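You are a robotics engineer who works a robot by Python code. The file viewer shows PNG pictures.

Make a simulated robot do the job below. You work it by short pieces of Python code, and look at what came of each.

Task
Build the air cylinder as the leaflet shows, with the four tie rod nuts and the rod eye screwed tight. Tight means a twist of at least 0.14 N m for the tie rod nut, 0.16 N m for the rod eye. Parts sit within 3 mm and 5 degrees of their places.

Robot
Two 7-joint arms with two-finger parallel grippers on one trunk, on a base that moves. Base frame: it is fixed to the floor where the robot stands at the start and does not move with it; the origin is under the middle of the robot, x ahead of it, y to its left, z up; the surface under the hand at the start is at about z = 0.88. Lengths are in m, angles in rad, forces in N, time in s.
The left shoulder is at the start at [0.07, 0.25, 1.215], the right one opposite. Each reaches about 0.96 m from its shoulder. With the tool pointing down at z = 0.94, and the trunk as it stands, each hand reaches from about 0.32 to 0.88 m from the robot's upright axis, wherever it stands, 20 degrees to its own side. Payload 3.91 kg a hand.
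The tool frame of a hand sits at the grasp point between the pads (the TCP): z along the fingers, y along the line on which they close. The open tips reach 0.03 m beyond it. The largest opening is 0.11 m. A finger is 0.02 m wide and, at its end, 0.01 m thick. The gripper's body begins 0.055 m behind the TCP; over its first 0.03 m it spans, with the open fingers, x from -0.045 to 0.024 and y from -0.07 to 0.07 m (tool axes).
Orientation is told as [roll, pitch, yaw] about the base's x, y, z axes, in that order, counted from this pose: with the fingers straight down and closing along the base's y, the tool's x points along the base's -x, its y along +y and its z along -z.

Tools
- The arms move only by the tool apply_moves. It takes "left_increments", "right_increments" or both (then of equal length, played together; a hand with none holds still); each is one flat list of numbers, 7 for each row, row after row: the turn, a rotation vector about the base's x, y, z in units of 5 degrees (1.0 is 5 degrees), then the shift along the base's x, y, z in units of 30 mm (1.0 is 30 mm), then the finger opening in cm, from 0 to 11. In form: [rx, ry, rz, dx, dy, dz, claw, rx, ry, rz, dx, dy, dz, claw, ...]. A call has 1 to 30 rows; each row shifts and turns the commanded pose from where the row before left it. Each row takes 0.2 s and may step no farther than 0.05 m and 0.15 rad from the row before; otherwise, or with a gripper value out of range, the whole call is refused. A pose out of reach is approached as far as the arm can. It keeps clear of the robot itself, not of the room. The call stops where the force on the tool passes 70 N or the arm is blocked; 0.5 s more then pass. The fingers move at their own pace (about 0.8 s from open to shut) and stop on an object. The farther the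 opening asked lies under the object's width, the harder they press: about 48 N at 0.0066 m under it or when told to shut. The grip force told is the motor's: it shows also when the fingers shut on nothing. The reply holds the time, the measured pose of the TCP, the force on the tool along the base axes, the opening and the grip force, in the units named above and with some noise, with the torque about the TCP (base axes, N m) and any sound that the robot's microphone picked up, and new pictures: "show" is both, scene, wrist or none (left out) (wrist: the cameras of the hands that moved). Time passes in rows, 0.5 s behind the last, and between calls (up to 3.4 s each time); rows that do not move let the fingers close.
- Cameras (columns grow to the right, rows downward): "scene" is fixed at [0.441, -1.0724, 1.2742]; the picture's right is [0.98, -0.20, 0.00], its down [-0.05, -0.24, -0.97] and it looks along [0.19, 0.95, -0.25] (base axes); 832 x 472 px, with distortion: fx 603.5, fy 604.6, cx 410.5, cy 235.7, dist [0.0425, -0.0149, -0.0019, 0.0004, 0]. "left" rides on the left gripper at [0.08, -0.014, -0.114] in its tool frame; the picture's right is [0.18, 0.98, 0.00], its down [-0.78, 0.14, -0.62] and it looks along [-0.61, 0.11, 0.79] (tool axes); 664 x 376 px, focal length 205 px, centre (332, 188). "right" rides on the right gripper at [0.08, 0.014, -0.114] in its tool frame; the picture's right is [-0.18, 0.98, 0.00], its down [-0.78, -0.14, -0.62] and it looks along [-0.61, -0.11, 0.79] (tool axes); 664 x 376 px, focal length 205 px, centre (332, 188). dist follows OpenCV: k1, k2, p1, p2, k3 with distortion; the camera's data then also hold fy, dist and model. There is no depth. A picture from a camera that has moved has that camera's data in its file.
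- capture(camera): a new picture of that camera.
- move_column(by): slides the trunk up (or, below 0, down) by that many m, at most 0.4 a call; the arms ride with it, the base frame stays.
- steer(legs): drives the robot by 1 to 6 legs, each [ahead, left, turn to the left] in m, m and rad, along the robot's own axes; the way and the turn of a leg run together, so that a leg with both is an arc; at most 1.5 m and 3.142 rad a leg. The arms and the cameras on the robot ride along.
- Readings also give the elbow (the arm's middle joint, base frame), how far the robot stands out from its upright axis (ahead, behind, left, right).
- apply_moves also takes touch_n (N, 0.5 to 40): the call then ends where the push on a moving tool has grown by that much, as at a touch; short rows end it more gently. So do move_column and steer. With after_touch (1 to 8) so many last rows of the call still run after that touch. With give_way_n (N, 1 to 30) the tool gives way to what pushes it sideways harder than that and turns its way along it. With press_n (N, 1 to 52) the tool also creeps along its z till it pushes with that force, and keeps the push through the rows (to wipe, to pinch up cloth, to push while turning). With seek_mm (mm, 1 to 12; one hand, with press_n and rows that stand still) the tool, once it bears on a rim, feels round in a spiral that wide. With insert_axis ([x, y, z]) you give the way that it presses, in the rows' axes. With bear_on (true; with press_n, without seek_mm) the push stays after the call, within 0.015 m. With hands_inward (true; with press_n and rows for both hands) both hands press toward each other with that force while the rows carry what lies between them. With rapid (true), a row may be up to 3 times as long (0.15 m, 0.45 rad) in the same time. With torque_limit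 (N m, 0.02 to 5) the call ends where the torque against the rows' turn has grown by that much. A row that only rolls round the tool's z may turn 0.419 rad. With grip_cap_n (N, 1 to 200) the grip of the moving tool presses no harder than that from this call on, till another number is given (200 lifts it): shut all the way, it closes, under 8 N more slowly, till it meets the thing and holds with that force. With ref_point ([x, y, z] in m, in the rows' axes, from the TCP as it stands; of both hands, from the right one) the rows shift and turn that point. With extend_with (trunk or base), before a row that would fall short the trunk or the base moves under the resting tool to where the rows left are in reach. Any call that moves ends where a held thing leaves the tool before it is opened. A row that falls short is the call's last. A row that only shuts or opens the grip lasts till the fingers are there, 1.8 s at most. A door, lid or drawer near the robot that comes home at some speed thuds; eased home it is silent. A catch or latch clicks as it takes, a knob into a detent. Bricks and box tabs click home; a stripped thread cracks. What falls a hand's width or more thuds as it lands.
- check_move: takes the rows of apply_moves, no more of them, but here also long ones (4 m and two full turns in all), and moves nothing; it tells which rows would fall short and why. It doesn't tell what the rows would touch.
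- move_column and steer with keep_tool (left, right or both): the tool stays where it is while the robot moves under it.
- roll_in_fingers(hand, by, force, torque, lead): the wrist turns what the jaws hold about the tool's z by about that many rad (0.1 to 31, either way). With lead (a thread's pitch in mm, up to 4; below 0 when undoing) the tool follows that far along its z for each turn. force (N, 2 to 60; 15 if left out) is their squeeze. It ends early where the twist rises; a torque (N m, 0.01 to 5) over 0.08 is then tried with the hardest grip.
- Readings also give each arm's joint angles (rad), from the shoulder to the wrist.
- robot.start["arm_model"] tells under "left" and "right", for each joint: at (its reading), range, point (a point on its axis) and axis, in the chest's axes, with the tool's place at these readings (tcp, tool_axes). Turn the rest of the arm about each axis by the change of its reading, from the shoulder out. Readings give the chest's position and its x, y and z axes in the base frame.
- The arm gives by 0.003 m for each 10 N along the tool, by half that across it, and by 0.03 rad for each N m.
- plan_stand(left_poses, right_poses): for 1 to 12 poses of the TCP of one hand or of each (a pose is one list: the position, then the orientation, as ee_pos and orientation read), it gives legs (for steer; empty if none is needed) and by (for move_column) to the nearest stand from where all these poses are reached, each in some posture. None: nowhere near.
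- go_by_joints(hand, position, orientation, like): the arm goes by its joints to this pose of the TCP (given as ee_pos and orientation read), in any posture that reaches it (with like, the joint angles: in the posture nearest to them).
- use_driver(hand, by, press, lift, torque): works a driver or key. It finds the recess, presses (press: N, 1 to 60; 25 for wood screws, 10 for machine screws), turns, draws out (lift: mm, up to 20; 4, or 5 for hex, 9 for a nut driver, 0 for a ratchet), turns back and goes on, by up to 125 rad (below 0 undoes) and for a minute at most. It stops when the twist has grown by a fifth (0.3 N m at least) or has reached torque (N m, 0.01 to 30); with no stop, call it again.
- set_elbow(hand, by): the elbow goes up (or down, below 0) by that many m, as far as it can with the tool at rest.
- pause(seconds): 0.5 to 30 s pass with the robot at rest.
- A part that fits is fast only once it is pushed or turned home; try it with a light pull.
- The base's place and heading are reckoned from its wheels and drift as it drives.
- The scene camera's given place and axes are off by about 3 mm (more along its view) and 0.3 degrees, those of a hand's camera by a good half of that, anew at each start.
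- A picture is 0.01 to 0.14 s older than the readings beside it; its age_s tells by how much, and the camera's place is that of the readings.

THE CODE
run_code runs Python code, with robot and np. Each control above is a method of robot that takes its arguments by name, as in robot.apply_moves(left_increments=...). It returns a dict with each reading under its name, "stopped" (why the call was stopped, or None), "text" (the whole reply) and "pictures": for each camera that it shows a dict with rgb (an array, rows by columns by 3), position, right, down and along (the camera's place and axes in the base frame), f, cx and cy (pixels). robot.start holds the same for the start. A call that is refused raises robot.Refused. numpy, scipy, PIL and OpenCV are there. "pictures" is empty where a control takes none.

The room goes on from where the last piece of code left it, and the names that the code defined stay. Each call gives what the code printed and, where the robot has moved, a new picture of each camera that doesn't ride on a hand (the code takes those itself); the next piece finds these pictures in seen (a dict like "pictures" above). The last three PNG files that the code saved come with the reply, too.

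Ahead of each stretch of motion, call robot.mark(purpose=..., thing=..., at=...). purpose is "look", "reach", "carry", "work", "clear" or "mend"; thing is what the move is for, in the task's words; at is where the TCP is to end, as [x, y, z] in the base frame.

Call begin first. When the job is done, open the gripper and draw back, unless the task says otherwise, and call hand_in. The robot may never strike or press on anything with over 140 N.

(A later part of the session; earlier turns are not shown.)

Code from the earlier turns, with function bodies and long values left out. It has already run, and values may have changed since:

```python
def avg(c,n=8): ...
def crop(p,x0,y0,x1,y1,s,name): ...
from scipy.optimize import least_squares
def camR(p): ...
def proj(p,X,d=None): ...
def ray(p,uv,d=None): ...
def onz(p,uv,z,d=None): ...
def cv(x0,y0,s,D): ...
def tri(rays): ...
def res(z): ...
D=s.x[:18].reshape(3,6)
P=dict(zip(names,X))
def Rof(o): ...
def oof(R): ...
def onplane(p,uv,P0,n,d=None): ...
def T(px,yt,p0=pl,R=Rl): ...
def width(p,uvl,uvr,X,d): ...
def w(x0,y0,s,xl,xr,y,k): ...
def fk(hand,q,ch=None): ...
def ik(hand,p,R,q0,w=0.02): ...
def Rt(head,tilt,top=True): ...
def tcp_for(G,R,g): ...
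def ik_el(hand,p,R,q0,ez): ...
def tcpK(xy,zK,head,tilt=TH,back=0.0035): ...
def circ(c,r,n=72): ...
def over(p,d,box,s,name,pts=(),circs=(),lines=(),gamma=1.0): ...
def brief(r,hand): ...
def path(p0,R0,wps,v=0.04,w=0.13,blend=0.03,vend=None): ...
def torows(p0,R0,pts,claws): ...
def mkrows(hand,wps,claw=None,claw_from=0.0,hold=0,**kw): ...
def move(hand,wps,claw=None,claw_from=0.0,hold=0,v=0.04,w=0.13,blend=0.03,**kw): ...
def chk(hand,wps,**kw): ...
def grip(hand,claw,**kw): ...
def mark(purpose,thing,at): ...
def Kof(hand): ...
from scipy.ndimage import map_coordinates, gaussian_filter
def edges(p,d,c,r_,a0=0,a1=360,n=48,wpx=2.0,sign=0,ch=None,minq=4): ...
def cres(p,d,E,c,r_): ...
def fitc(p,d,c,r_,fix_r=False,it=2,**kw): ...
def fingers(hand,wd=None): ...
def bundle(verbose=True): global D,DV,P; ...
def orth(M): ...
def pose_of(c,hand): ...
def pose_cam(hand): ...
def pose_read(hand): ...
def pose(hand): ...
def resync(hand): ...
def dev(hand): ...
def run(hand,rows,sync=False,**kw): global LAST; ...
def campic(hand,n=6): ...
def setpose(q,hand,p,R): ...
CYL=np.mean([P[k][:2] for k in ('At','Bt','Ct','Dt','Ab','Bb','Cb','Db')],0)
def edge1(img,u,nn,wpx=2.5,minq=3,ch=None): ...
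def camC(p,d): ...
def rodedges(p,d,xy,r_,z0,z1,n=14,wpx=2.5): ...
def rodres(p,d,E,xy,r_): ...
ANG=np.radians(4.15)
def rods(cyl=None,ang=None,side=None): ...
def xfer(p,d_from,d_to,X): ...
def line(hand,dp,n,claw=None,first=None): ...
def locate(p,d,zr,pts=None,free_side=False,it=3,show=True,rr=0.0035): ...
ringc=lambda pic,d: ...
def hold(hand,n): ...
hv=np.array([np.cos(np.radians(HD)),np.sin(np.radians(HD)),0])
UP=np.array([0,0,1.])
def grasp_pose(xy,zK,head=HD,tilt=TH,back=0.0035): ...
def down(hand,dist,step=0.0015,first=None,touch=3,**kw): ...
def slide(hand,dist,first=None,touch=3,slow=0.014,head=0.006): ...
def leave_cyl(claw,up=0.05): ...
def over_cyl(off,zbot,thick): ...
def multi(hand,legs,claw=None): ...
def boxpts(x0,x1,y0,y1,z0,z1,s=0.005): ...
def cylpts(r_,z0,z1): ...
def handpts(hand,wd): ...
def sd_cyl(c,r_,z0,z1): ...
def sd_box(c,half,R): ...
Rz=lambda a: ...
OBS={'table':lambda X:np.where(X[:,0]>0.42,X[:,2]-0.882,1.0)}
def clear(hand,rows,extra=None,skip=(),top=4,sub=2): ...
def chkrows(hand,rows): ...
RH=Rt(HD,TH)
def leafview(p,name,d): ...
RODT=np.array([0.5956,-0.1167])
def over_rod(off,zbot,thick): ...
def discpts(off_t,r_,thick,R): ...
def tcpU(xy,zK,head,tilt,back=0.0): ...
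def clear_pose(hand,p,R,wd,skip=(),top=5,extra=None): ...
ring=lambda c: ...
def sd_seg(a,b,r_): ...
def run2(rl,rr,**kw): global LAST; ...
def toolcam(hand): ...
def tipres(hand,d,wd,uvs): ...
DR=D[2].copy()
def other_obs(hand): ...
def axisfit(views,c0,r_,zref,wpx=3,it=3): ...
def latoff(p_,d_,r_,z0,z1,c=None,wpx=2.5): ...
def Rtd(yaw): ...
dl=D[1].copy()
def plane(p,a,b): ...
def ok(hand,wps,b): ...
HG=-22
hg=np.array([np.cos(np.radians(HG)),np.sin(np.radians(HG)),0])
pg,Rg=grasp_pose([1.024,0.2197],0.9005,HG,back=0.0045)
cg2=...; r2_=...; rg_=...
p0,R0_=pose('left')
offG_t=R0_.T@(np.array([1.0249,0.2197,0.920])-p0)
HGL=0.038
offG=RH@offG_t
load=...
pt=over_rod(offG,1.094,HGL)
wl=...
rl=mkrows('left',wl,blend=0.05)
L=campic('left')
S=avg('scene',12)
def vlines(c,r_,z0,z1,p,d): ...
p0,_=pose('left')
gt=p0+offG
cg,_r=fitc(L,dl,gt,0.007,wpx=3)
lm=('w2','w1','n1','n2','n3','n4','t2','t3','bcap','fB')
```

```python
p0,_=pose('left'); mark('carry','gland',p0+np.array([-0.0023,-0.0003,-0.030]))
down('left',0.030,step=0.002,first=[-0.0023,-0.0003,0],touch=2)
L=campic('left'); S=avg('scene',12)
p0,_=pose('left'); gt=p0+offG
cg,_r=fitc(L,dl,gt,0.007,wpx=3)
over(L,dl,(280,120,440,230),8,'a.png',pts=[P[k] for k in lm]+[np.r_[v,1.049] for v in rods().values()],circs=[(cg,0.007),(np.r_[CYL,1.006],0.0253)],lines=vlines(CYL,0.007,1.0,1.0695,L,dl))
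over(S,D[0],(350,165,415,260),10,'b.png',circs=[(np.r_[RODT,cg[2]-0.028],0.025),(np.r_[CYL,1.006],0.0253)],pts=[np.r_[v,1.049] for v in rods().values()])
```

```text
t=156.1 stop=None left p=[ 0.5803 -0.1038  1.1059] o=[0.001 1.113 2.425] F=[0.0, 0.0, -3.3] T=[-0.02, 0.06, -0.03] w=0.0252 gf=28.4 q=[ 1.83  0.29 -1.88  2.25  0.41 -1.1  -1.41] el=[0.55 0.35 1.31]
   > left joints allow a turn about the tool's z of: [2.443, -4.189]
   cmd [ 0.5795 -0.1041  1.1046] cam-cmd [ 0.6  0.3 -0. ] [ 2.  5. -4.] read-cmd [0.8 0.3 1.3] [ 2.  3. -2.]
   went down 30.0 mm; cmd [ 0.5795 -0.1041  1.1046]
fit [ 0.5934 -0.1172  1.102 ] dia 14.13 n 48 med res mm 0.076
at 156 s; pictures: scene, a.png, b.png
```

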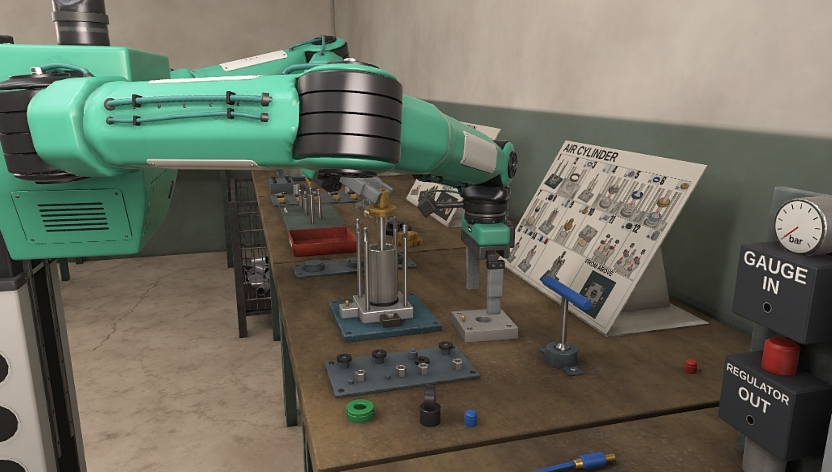

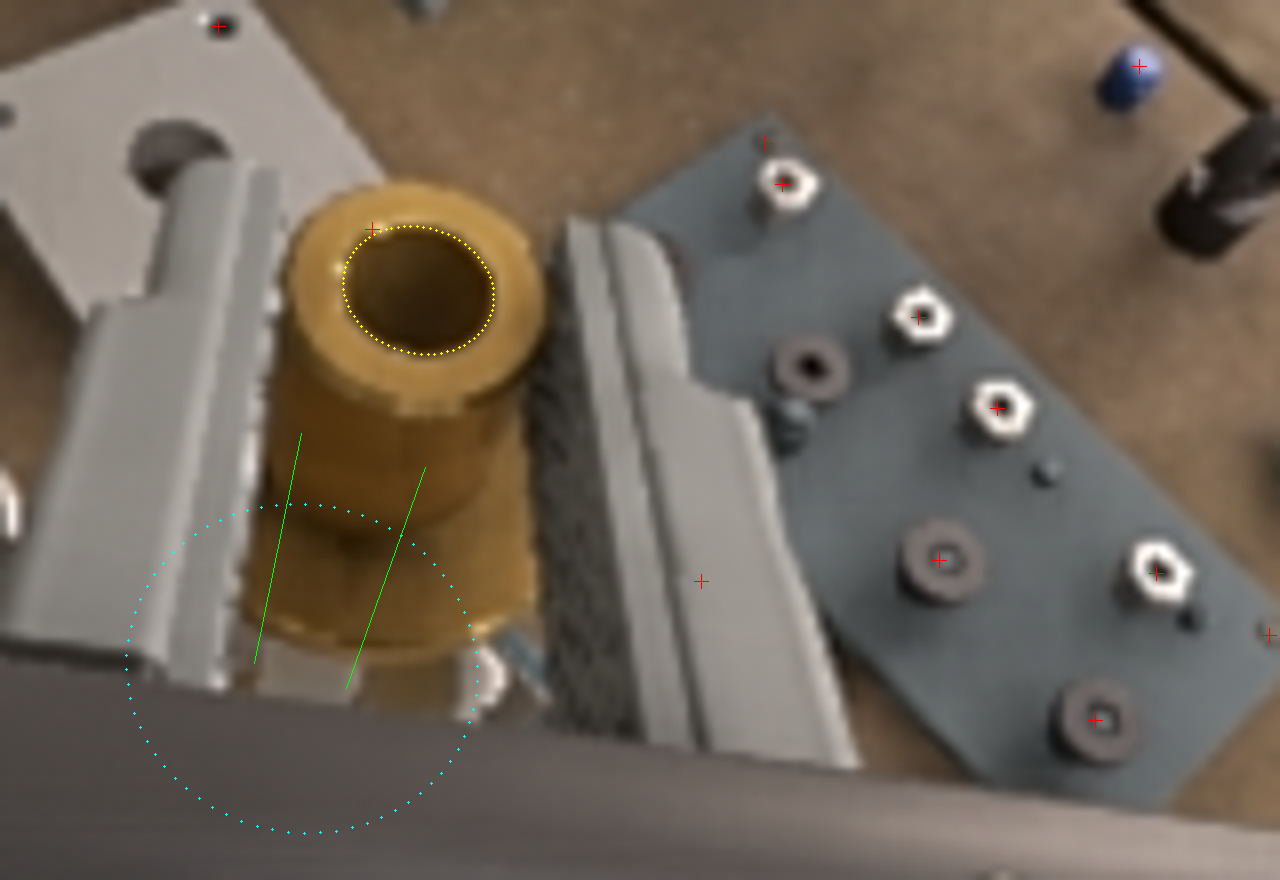

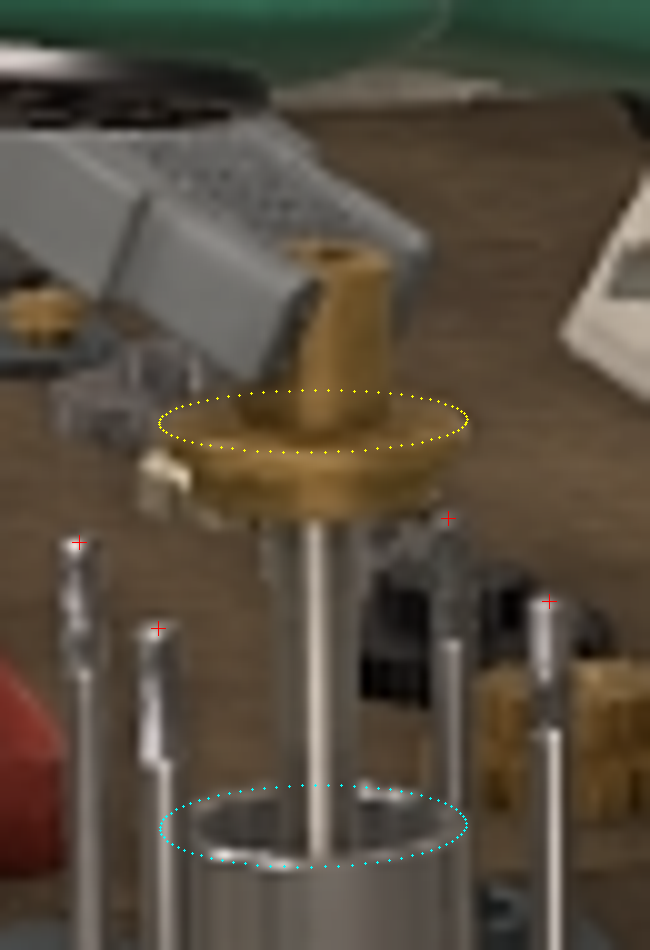

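```python
p0,R0_=pose('left'); print(clear_pose('left',p0-UP*0.066,R0_,0.036,skip=('rod',)))
mark('carry','gland',p0-UP*0.064)
slide('left',0.068,touch=5,slow=0.016,head=0)
L=campic('left'); S=avg('scene',12)
crop(L,240,60,440,240,5,'a.png')
over(S,D[0],(350,190,415,285),10,'b.png',circs=[(np.r_[CYL,1.006],0.0253)],pts=[np.r_[v,1.049] for v in rods().values()])
```

```text
[(11.5, 'finger', 'tieA'), (11.5, 'finger', 'tieD'), (12.1, 'tip', 'tieA'), (12.4, 'tip', 'tieD'), (12.5, 'tip', 'tube')]
t=160.3 stop=stopped in row 18 (left hand): the force on the tool changed by as much as was asked; the commanded pose now lies on the row's line, as far along as the tool got left p=[ 0.5795 -0.1021  1.042 ] o=[0.006 1.119 2.426] F=[-0.8, -1.2, -0.1] T=[-0.05, 0.08, -0.03] w=0.0252 gf=28.4 q=[ 1.7   0.27 -1.96  2.22  0.22 -1.12 -1.37] el=[0.56 0.34 1.26]
   > left joints allow a turn about the tool's z of: [2.094, -4.189]
   > stopped in row 18 (left hand): the force on the tool changed by as much as was asked; the commanded pose now lies on the row's line, as far along as the tool got
   cmd [ 0.5795 -0.1041  1.0366] cam-cmd [-0.7  0.4  5.5] [-2.  4. -6.] read-cmd [0.  2.  5.4] [-3.  0. -5.]
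   resynced [ 0.5791 -0.1029  1.042 ]
   went down 62.6 mm; cmd [ 0.5795 -0.1041  1.042 ]
at 160 s; pictures: scene, a.png, b.png
```

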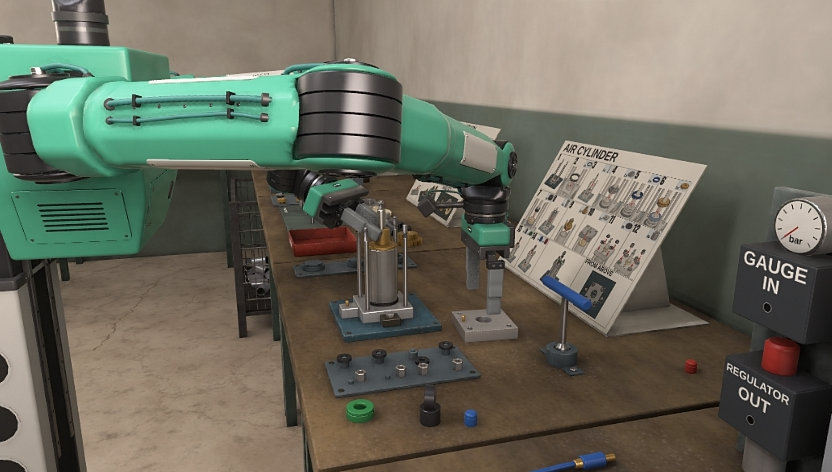

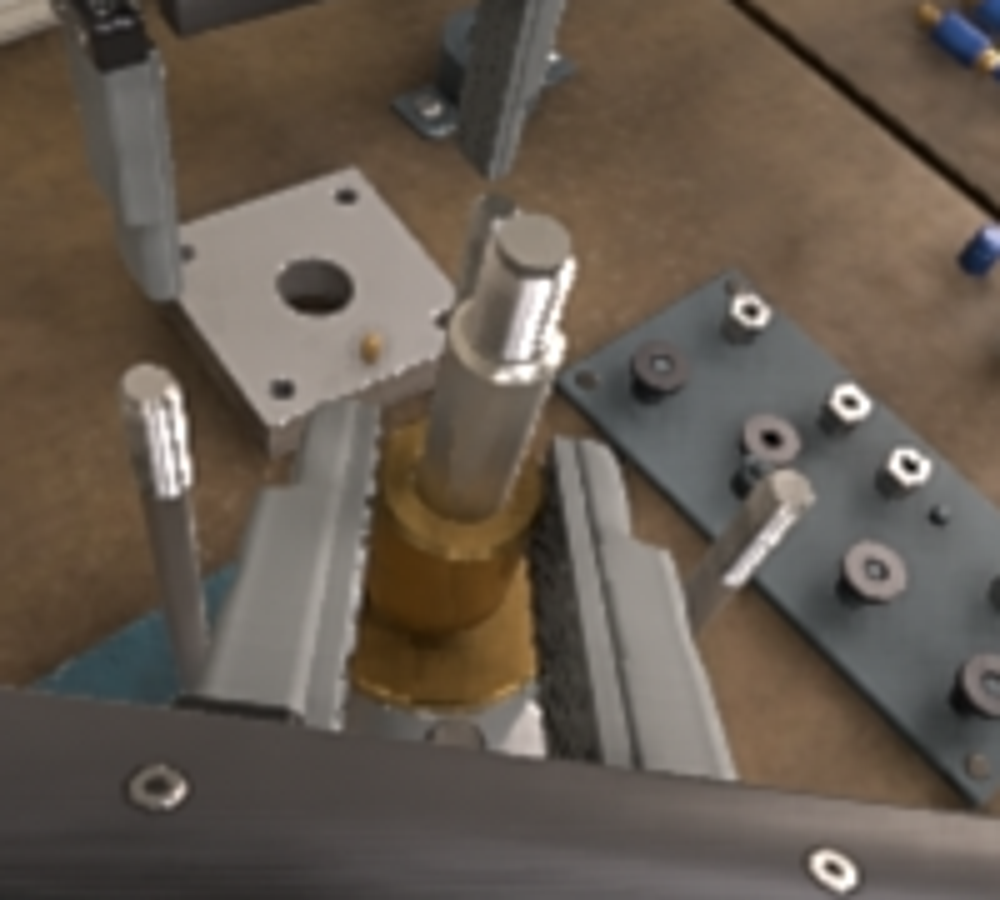

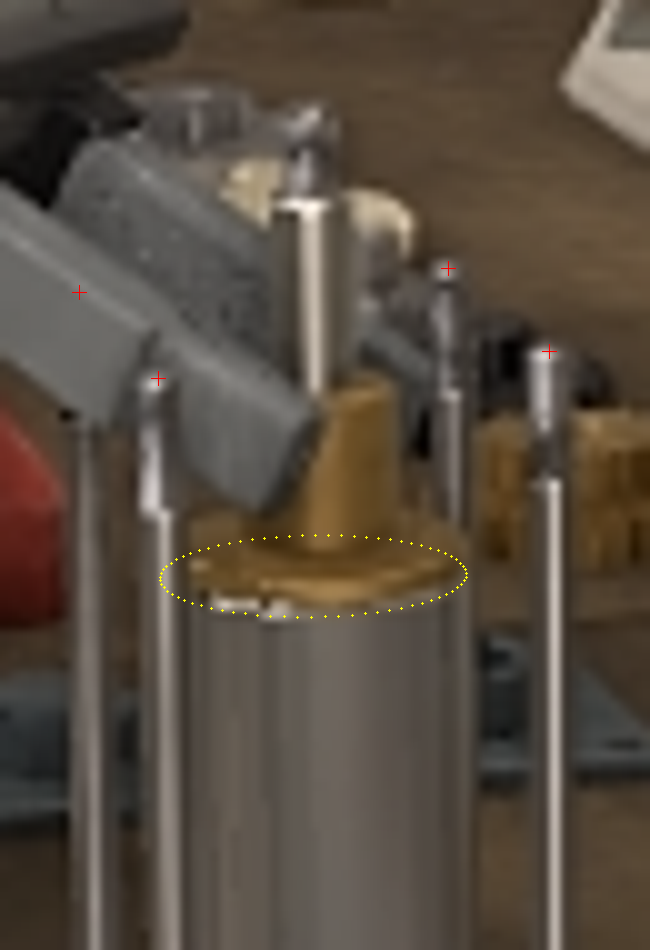

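```python
OBS['gland']=sd_cyl(CYL,0.0128,1.0,1.038); OBS['tube']=sd_cyl(CYL,0.0253,0.916,1.011)
def hvec(a): return np.array([np.cos(np.radians(a)),np.sin(np.radians(a)),0])
p0,R0_=pose('left')
pob=np.r_[CYL,1.055]-hvec(-55)*0.135; Rob=Rt(-55,82)
mark('clear','gland',pob)
grip('left',3.4)
wl=[(p0-hv*0.03+UP*0.012,None),(p0-hv*0.088+UP*0.022,Rt(-43,70)),(pob,Rob)]
rl=mkrows('left',wl,claw=7.0,claw_from=0.65,v=0.03); clear('left',rl,skip=('gland',)); chkrows('left',rl)
```

```text
t=160.8 stop=None left p=[ 0.58   -0.1017  1.0421] o=[0.007 1.118 2.437] F=[0.5, 0.6, 0.4] T=[0.02, -0.01, -0.01] w=0.0345 gf=0.1 q=[ 1.7   0.27 -1.96  2.22  0.22 -1.13 -1.37] el=[0.56 0.34 1.26]
   > left joints allow a turn about the tool's z of: [2.094, -4.189]
   cmd [ 0.5795 -0.1041  1.042 ] cam-cmd [ 1.5  0.2 -0.6] [-4.  3.  4.] read-cmd [0.5 2.4 0.1] [-3.  1.  5.]
clearance: [(('tip', 'tube'), np.float64(10.8), 0), (('tip', 'rod'), np.float64(11.1), 0), (('tip', 'tieA'), np.float64(12.8), 0), (('tip', 'tieD'), np.float64(13.2), 0)] of 8
every row is in reach
at 161 s; pictures: scene
```

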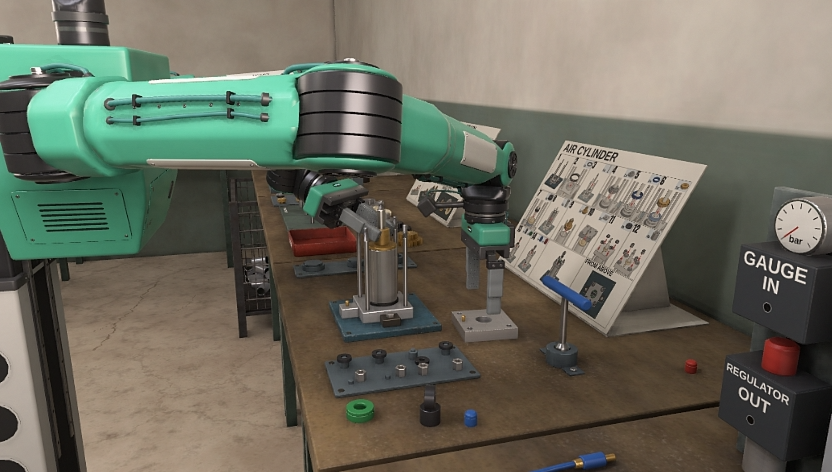

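```python
run('left',rl)
L=campic('left'); L17=L; crop(L,200,0,480,230,4,'a.png')
dev('right')
RF=campic('right',10)
def fcap(p,d,z,guess):
    H={}
    for k in ('fA','fB','fC','fD'):
        H[k],_=fitc(p,d,np.r_[guess[k][:2],z],0.0045,wpx=2.5,it=3,minq=2)
    cc,rc=fitc(p,d,np.r_[guess['fc'][:2],z],0.013,wpx=2.5,it=3,minq=2)
    X=np.array([H[k][:2] for k in H]); m=X.mean(0); U=np.array([[-1,-1],[1,-1],[-1,1],[1,1]])*0.5
    zc=((X-m)[:,0]+1j*(X-m)[:,1]); zu=U[:,0]+1j*U[:,1]; s=(zc*zu.conj()).sum()/(abs(zu)**2).sum()
    print('centre',m,'side',abs(s),'yaw',np.degrees(np.angle(s)),'res',np.round(abs(zc-s*zu)*1000,2)); return H,m,np.angle(s),cc,rc
H,m,ya,cc,rc=fcap(RF,DR,0.8986,P)
over(RF,DR,(250,60,400,200),7,'b.png',circs=[(H[k],0.0045) for k in H]+[(cc,rc)],lines=fingers('right'))
```

```text
t=163.6 stop=None left p=[ 0.5178 -0.0069  1.0545] o=[-0.011  1.432  2.172] F=[-0.1, 0.1, 0.4] T=[-0.01, 0.0, -0.01] w=0.0703 gf=0.1 q=[ 1.56  0.68 -2.09  2.48 -0.5  -0.9  -1.29] el=[0.49 0.49 1.2 ]
   > left joints allow a turn about the tool's z of: [2.269, -6.283]
   cmd [ 0.5171 -0.0064  1.055 ] cam-cmd [ 1.2 -0.3 -0.5] [ 2. -1.  2.] read-cmd [ 0.7 -0.5 -0.5] [ 0. -2.  1.]
   cmd [ 0.7447 -0.1974  0.9614] cam-cmd [ 0.1  0.6 -0.5] [ 0. -1.  0.] read-cmd [-0.9  0.2  0.1] [0. 1. 0.]
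fit [ 0.7141 -0.228   0.8986] dia 7.84 n 48 med res mm 0.068
fit [ 0.7777 -0.2302  0.8986] dia 7.48 n 48 med res mm 0.095
fit [ 0.7165 -0.1641  0.8986] dia 7.96 n 48 med res mm 0.091
fit [ 0.7799 -0.1665  0.8986] dia 7.74 n 48 med res mm 0.088
fit [ 0.7473 -0.1972  0.8986] dia 25.33 n 48 med res mm 0.103
centre [ 0.7471 -0.1972] side 0.0636930920163893 yaw -2.0612042312334453 res [0.09 0.05 0.14 0.12]
at 164 s; pictures: scene, a.png, b.png
```

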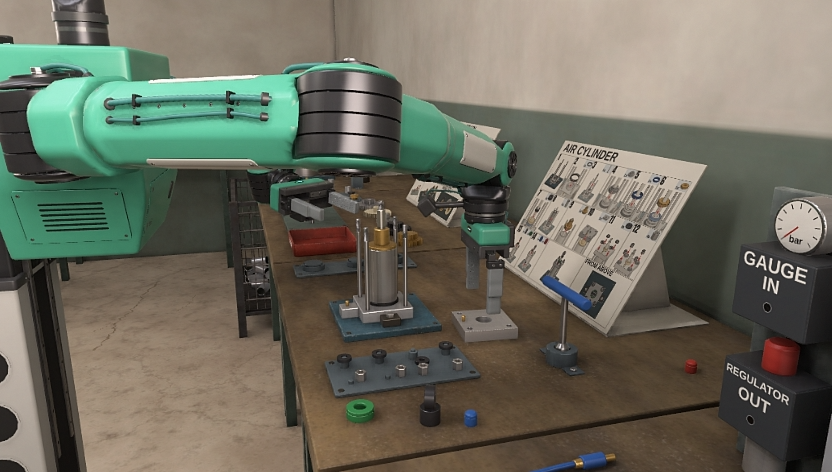

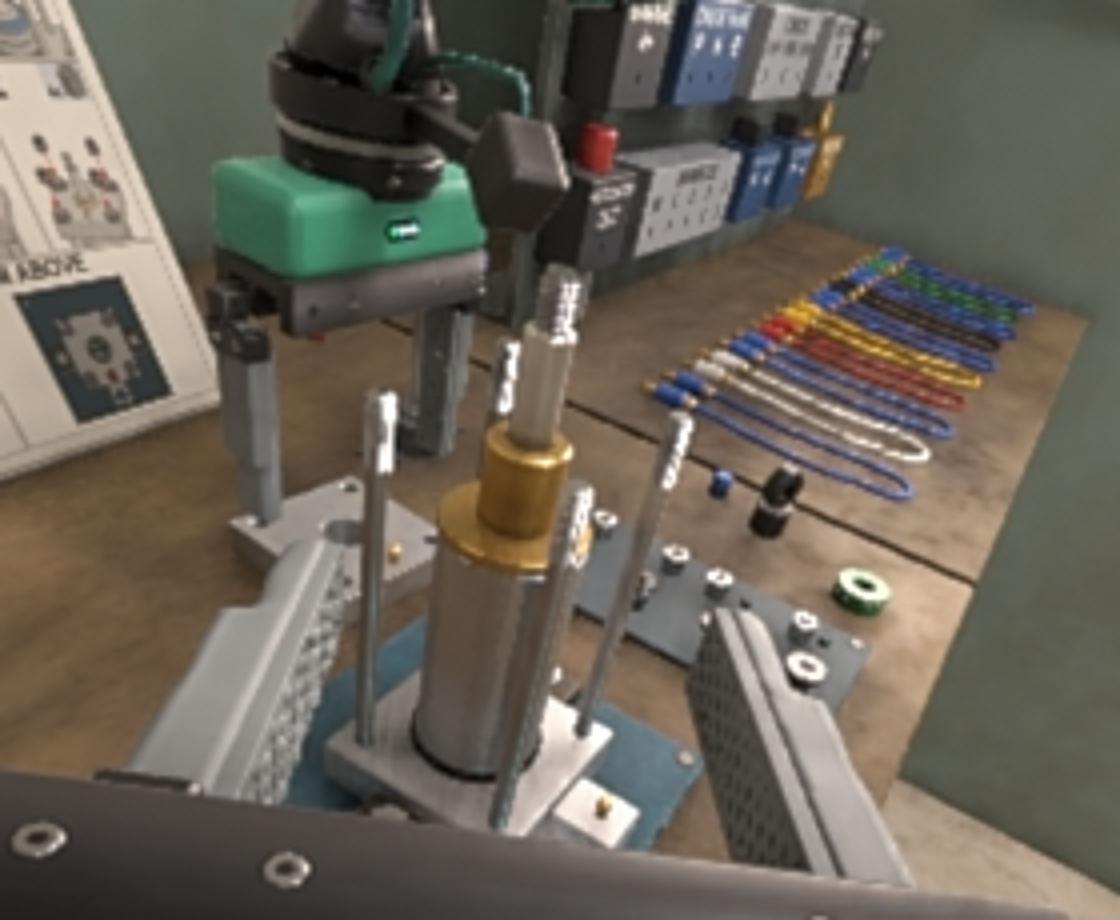

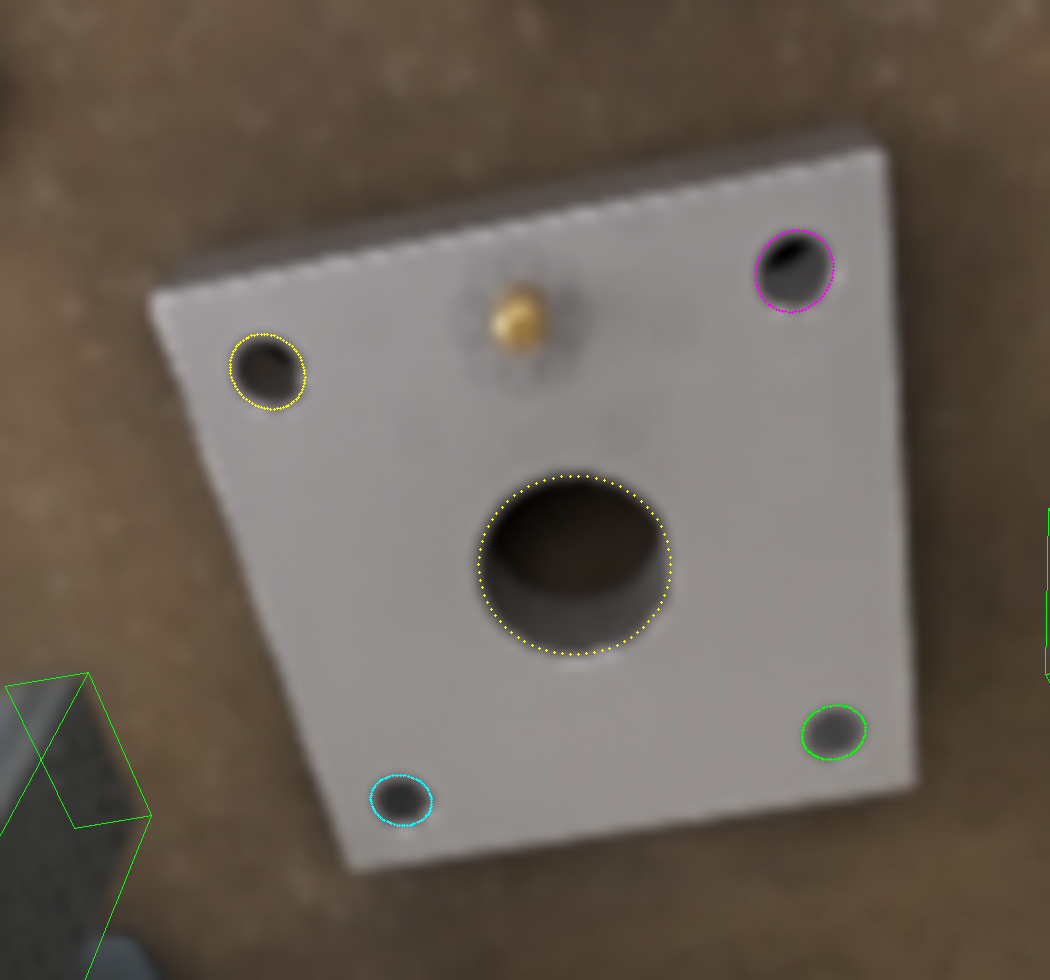

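```python
OBS.pop('righthand'); OBS['lefthand']=other_obs('left')
FY=-2.06; pg=np.r_[m,0.9152]
mark('reach','front cap',pg)
rows=mkrows('right',[(np.r_[m,0.945],Rtd(FY)),(pg,None)],claw=9.4,v=0.025,blend=0.01); clear('right',rows,skip=('frontcap',))
run('right',rows)
grip('right',6.5,grip_cap_n=48)
RF=campic('right',10); RF1=RF
g={k:H[k] for k in H}; g['fc']=cc
H1,m1,ya1,cc1,rc1=fcap(RF,DR,0.8986,g)
over(RF,DR,(220,60,440,240),5,'b.png',circs=[(H1[k],0.0045) for k in H]+[(cc1,rc1)],lines=fingers('right'))
```

```text
clearance: [(('tip', 'table'), np.float64(3.2), 3), (('cam', 'tieB'), np.float64(12.7), 1), (('finger', 'table'), np.float64(30.2), 3), (('palm', 'Thandle'), np.float64(33.9), 2)] of 4
t=164.7 stop=None right p=[ 0.7457 -0.199   0.9142] o=[-0.001  0.003 -0.035] F=[-0.1, -1.3, -0.3] T=[-0.01, 0.0, -0.02] w=0.0944 gf=0.1 q=[ 1.58  0.61 -1.86  1.52 -1.55  1.28 -2.2 ] el=[ 0.51 -0.46  1.21]
   > right joints allow a turn about the tool's z of: [5.236, -0.698]
   cmd [ 0.7471 -0.1972  0.9152] cam-cmd [-0.1  0.1 -0.9] [-1.  3.  2.] read-cmd [-1.4 -1.8 -1. ] [-1.  3.  1.]
t=165.3 stop=None right p=[ 0.7456 -0.198   0.9155] o=[-0.001  0.005 -0.035] F=[0.2, 0.2, 1.0] T=[0.13, 0.06, 0.01] w=0.0855 gf=48.1 q=[ 1.58  0.61 -1.86  1.52 -1.55  1.29 -2.2 ] el=[ 0.51 -0.46  1.21]
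   > right joints allow a turn about the tool's z of: [5.236, -0.698]
   cmd [ 0.7471 -0.1972  0.9152] cam-cmd [0.6 0.2 0.5] [-3.  3.  2.] read-cmd [-1.5 -0.8  0.3] [-1.  5.  1.]
fit [ 0.7141 -0.2277  0.8986] dia 8.11 n 48 med res mm 0.065
fit [ 0.7777 -0.23    0.8986] dia 7.61 n 48 med res mm 0.083
fit [ 0.7165 -0.1641  0.8986] dia 8.31 n 48 med res mm 0.105
fit [ 0.7801 -0.1664  0.8986] dia 7.83 n 48 med res mm 0.002
fit [ 0.7471 -0.197   0.8986] dia 25.57 n 48 med res mm 0.086
centre [ 0.7471 -0.1971] side 0.06364342138716264 yaw -2.137180770892668 res [0.04 0.01 0.06 0.04]
at 165 s; pictures: scene, b.png
```

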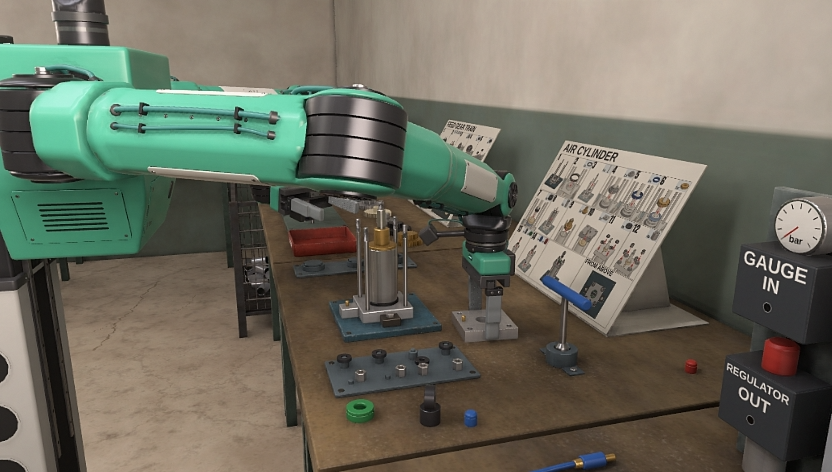

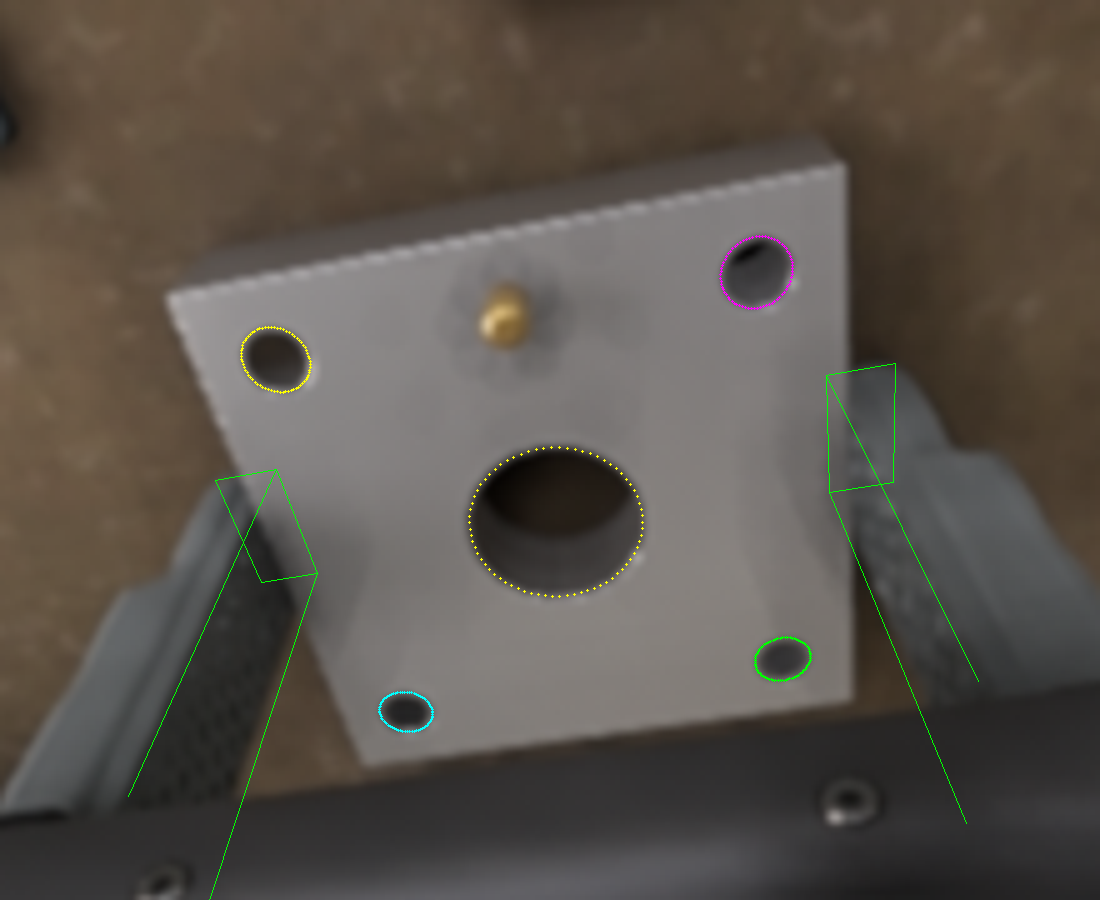

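```python
OBS.pop('frontcap')
loadF=boxpts(-.043,.043,-.043,.043,0.0166,0.0335,0.004)
p0,_=pose('right'); RC=Rtd(4.22)
ptf=np.r_[CYL+[0.0008,0],1.0905]
wps=[(p0+UP*0.12+np.array([0,-0.004,0]),None),(np.array([0.70,-0.17,1.15]),Rtd(1.5)),(np.r_[ptf[:2],1.158],RC),(ptf+UP*0.02,None),(ptf,None)]
rows=mkrows('right',wps,v=0.035,blend=0.03); clear('right',rows,extra=loadF,top=7,skip=('table',)); chkrows('right',rows)
```

```text
clearance: [(('load', 'rod'), np.float64(-6.2), 13), (('load', 'tieA'), np.float64(8.0), 14), (('load', 'tieB'), np.float64(8.0), 14), (('load', 'tieC'), np.float64(8.0), 14), (('load', 'tieD'), np.float64(8.0), 14), (('cam', 'tieB'), np.float64(13.2), 0), (('load', 'gland'), np.float64(19.0), 14)] of 15
every row is in reach
at 165 s; pictures: scene
```

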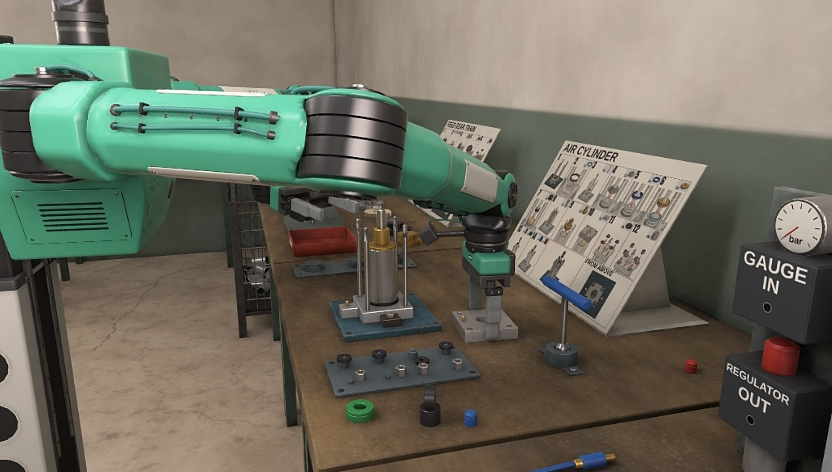

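```python
rows=multi('right',[([(p0+UP*0.12+np.array([0,-0.004,0]),None),(np.array([0.70,-0.17,1.15]),Rtd(1.5)),(np.r_[ptf[:2],1.15],RC),(np.r_[ptf[:2],1.128],None)],dict(v=0.035,blend=0.03)),([(ptf,None)],dict(v=0.012))])
mark('carry','front cap',ptf)
run('right',rows)
L=campic('left',10); RF=campic('right',10); S=avg('scene',12)
crop(L,250,20,430,220,5,'a.png'); crop(RF,200,0,460,240,4,'b.png'); crop(S,335,170,430,290,8,'c.png')
```

```text
t=169.4 stop=None right p=[ 0.5947 -0.1168  1.0911] o=[-0.004 -0.004  0.07 ] F=[0.1, 0.2, -3.2] T=[-0.03, -0.02, 0.01] w=0.0856 gf=47.8 q=[ 1.87  0.64 -1.74  2.01 -1.36  1.48 -1.87] el=[ 0.49 -0.47  1.31]
   > right joints allow a turn about the tool's z of: [5.236, -1.047]
   cmd [ 0.5953 -0.117   1.0905] cam-cmd [ 1.   0.8 -1.2] [-3. -4. -2.] read-cmd [-0.6  0.2  0.6] [-4. -4. -4.]
at 169 s; pictures: scene, a.png, b.png, c.png
```

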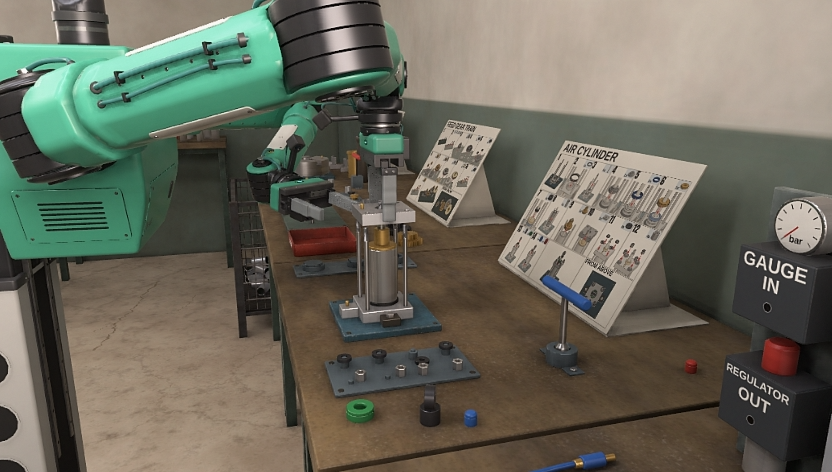

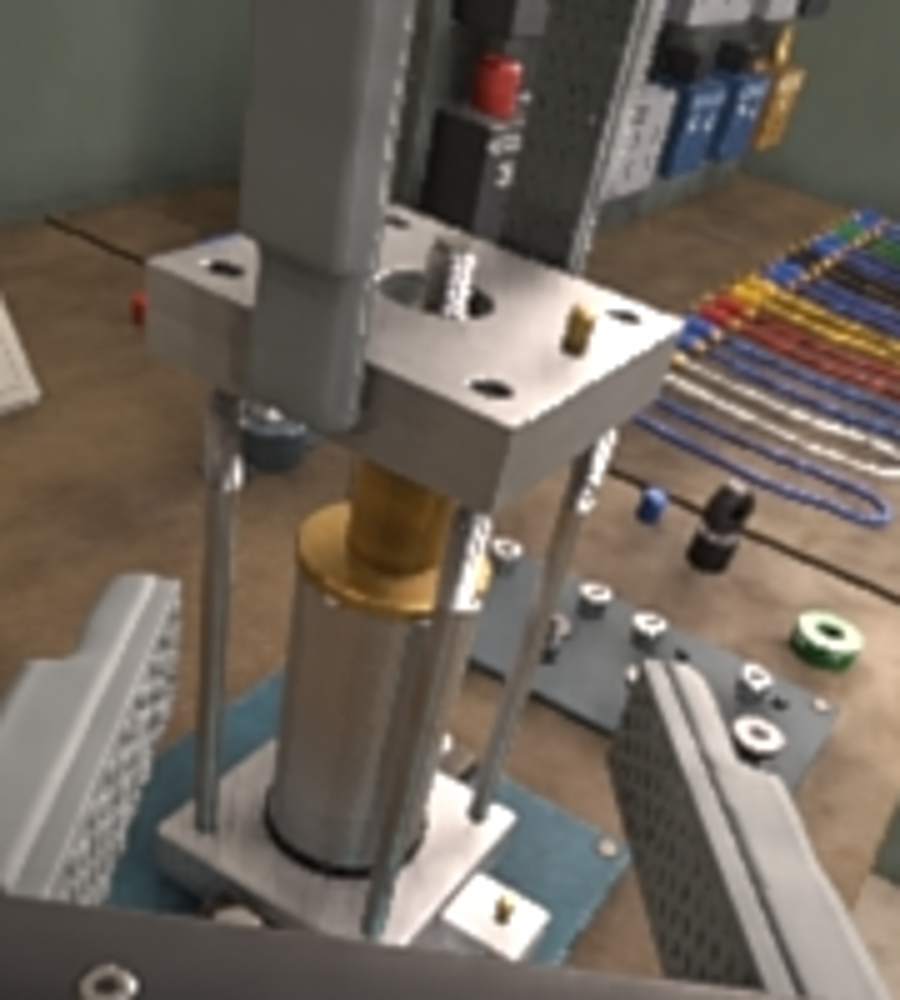

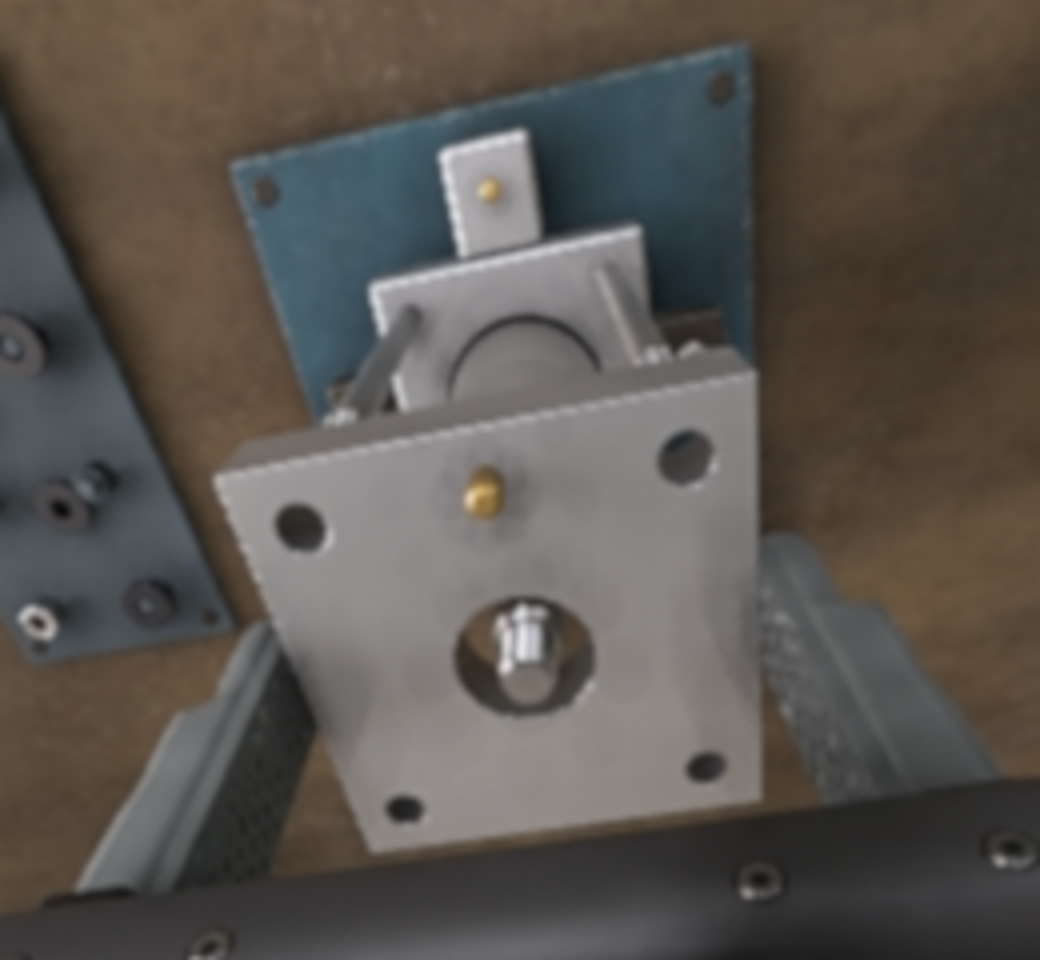

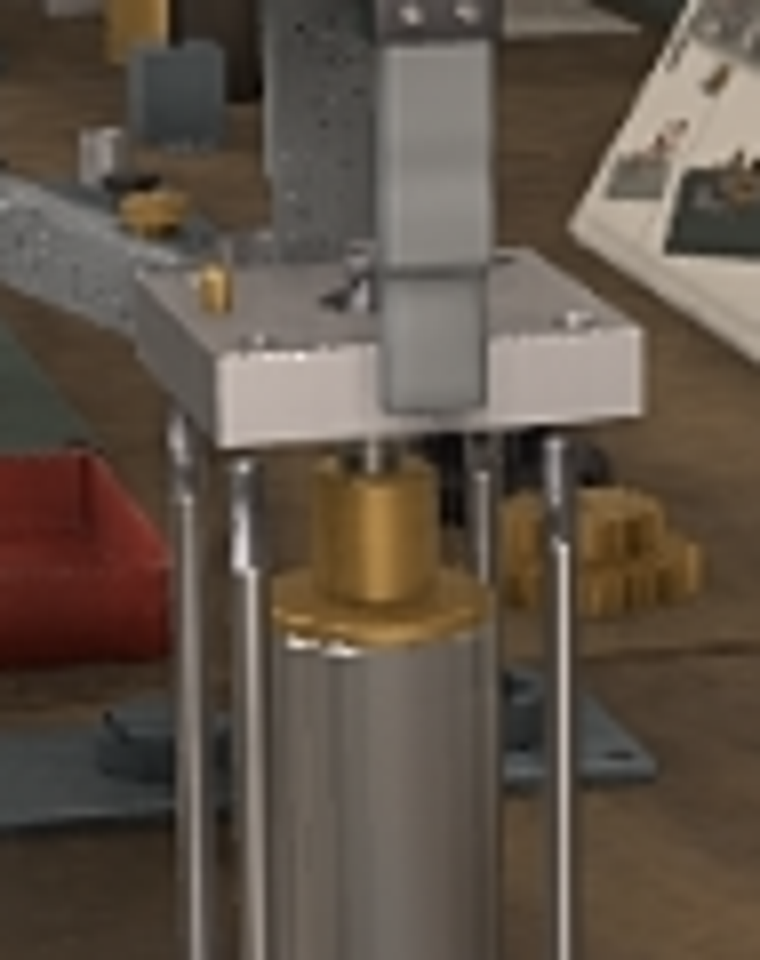

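```python
from scipy.ndimage import gaussian_filter1d
def segedges(p,d,A,B,n=14,wpx=2.5,minq=3,t0=0.1,t1=0.9):
    img=p['rgbf']; out=[]
    for t in np.linspace(t0,t1,n):
        u=proj(p,A+(B-A)*t,d)[0]; tt=proj(p,A+(B-A)*(t+.01),d)[0]-u; tt/=np.linalg.norm(tt); nn=np.array([tt[1],-tt[0]])
        ss=np.arange(-wpx-1,wpx+1.01,0.1); prof=np.zeros((len(ss),3))
        for k in (-0.7,0,0.7):
            q=u+np.outer(ss,nn)+k*tt-0.5
            prof+=np.stack([map_coordinates(img[...,j],[q[:,1],q[:,0]],order=1,mode='nearest') for j in range(3)],1)/3
        prof=255*(prof/255)**2.2
        g=np.linalg.norm(gaussian_filter1d(prof,5,axis=0,order=1)*10,axis=1)[10:-10]/1.73; i=np.argmax(g)
        if 0<i<len(g)-1 and g[i]>minq: out.append(u+nn*ss[10+i])
    return np.array(out).reshape(-1,2)
def segres(p,d,A,B,E):
    a,b=proj(p,[A,B],d); t=(b-a)/np.linalg.norm(b-a); return (E-a)@np.array([t[1],-t[0]])
def boxc(z):
    x,y,zt,ya,s,h=z; c,sn=np.cos(ya),np.sin(ya); o={}
    for k,(a,b) in dict(A=(-1,-1),B=(1,-1),C=(-1,1),D=(1,1)).items():
        q=np.array([x+s/2*(a*c-b*sn),y+s/2*(a*sn+b*c)]); o[k+'t']=np.r_[q,zt]; o[k+'b']=np.r_[q,zt-h]
    return o
dL=locate(L,dl,dict(A=(0.925,1.02),C=(0.925,0.95),D=(0.925,1.02)))
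dS=locate(S,D[0],dict(A=(0.925,1.02),B=(0.925,1.02),C=(0.93,1.02)))
z0=np.array([0.595,-0.117,1.074,ANG,0.086,0.018])
EL=[('Ct','At',.1,.9),('Ct','Cb',.2,.8),('Cb','Ab',.1,.9),('Ct','Dt',.05,.28),('Ct','Dt',.68,.95),('Cb','Db',.05,.28),('Cb','Db',.7,.95),('Dt','Db',.2,.8),('At','Ab',.2,.8),('At','Bt',.08,.8),('Dt','Bt',.05,.3)]
ES=[('At','Ab',.2,.8),('Bt','Bb',.2,.8),('At','Bt',.05,.33),('At','Bt',.68,.95),('Ab','Bb',.05,.33),('Ab','Bb',.68,.95),('Ab','Cb',.1,.7),('Bt','Dt',.1,.9),('At','Ct',.1,.9)]
def fitbox(views,z0,fix=(),it=3):
    z=z0.copy()
    for i in range(it):
        o=boxc(z); EE=[[segedges(p,d,o[a],o[b],t0=t0,t1=t1,n=8,wpx=2.5 if i==0 else 1.5) for a,b,t0,t1 in ed] for p,d,ed in views]
        def f(zz):
            o=boxc(zz); r=[segres(p,d,o[a],o[b],E)/0.3 for (p,d,ed),Es in zip(views,EE) for (a,b,_,_),E in zip(ed,Es)]
            return np.concatenate(r+[[(zz[k]-z0[k])/1e-6 for k in fix]])
        s=least_squares(f,z,loss='soft_l1',x_scale=1e-3); z=s.x
    o=boxc(z)
    print('box off mm',((z[:2]-CYL)*1000).round(2),'top',z[2].round(4),'yaw-ANG deg',np.degrees(z[3]-ANG).round(2),'size',(z[4:]*1000).round(2),[[round(float(np.median(segres(p,d,o[a],o[b],E))),2) if len(E) else None for (a,b,_,_),E in zip(ed,Es)] for (p,d,ed),Es in zip(views,EE)])
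    return z
zb=fitbox([(L,dL,EL),(S,dS,ES)],z0)
zl=fitbox([(L,dL,EL)],zb,fix=(4,)); zs=fitbox([(S,dS,ES)],zb,fix=(2,4,5))
o=boxc(zb); Rd=rods()
over(L,dL,(270,40,400,150),8,'a.png',lines=[[o[a],o[b]] for a,b,_,_ in EL]+sum([vlines(Rd[k],0.0035,0.95,1.049,L,dL) for k in 'ACD'],[]),circs=[(np.r_[Rd[k],zb[2]],0.004) for k in 'ABCD'])
over(RF,DR,(240,60,400,220),6,'b.png',circs=[(np.r_[Rd[k],0.912],0.0035) for k in 'AC']+[(np.r_[CYL,1.0845],0.0045),(np.r_[CYL,1.0695],0.007)],lines=sum([vlines(Rd[k],0.0035,0.912,1.049,RF,DR) for k in 'AC'],[]))
print(pose('right')[0]-np.r_[CYL,0])
```

```text
locate [-1.29 -1.4   0.73 -1.49  3.21  1.86  3.48 63.7  72.43] {'A': (28, 0.29), 'C': (20, 0.14), 'D': (19, 0.16)}
locate [-1.23 -0.15  0.69 -1.75  0.1   0.26  0.02 63.7  72.43] {'A': (28, 0.16), 'B': (28, 0.21), 'C': (28, 1.33)}
box off mm [1.73 0.98] top 1.0748 yaw-ANG deg -0.05 size [85.3  17.67] [[-0.5, -0.07, -0.01, 0.17, -0.2, 0.11, 0.09, 0.24, 0.02, 0.16, 0.12], [0.4, 0.08, 0.06, 0.17, -0.01, 0.2, -0.0, -0.28, 0.08]]
box off mm [1.33 1.06] top 1.0748 yaw-ANG deg -0.44 size [85.3  17.68] [[-0.23, 0.04, 0.17, 0.08, -0.13, -0.01, 0.14, 0.05, -0.75, 0.08, 0.18]]
box off mm [1.76 1.91] top 1.0748 yaw-ANG deg 0.64 size [85.3  17.67] [[0.06, -0.09, -0.0, -0.01, -0.1, -0.01, -0.01, -0.26, 0.09]]
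[0.0008 0.     1.0905]
at 169 s; pictures: a.png, b.png
```

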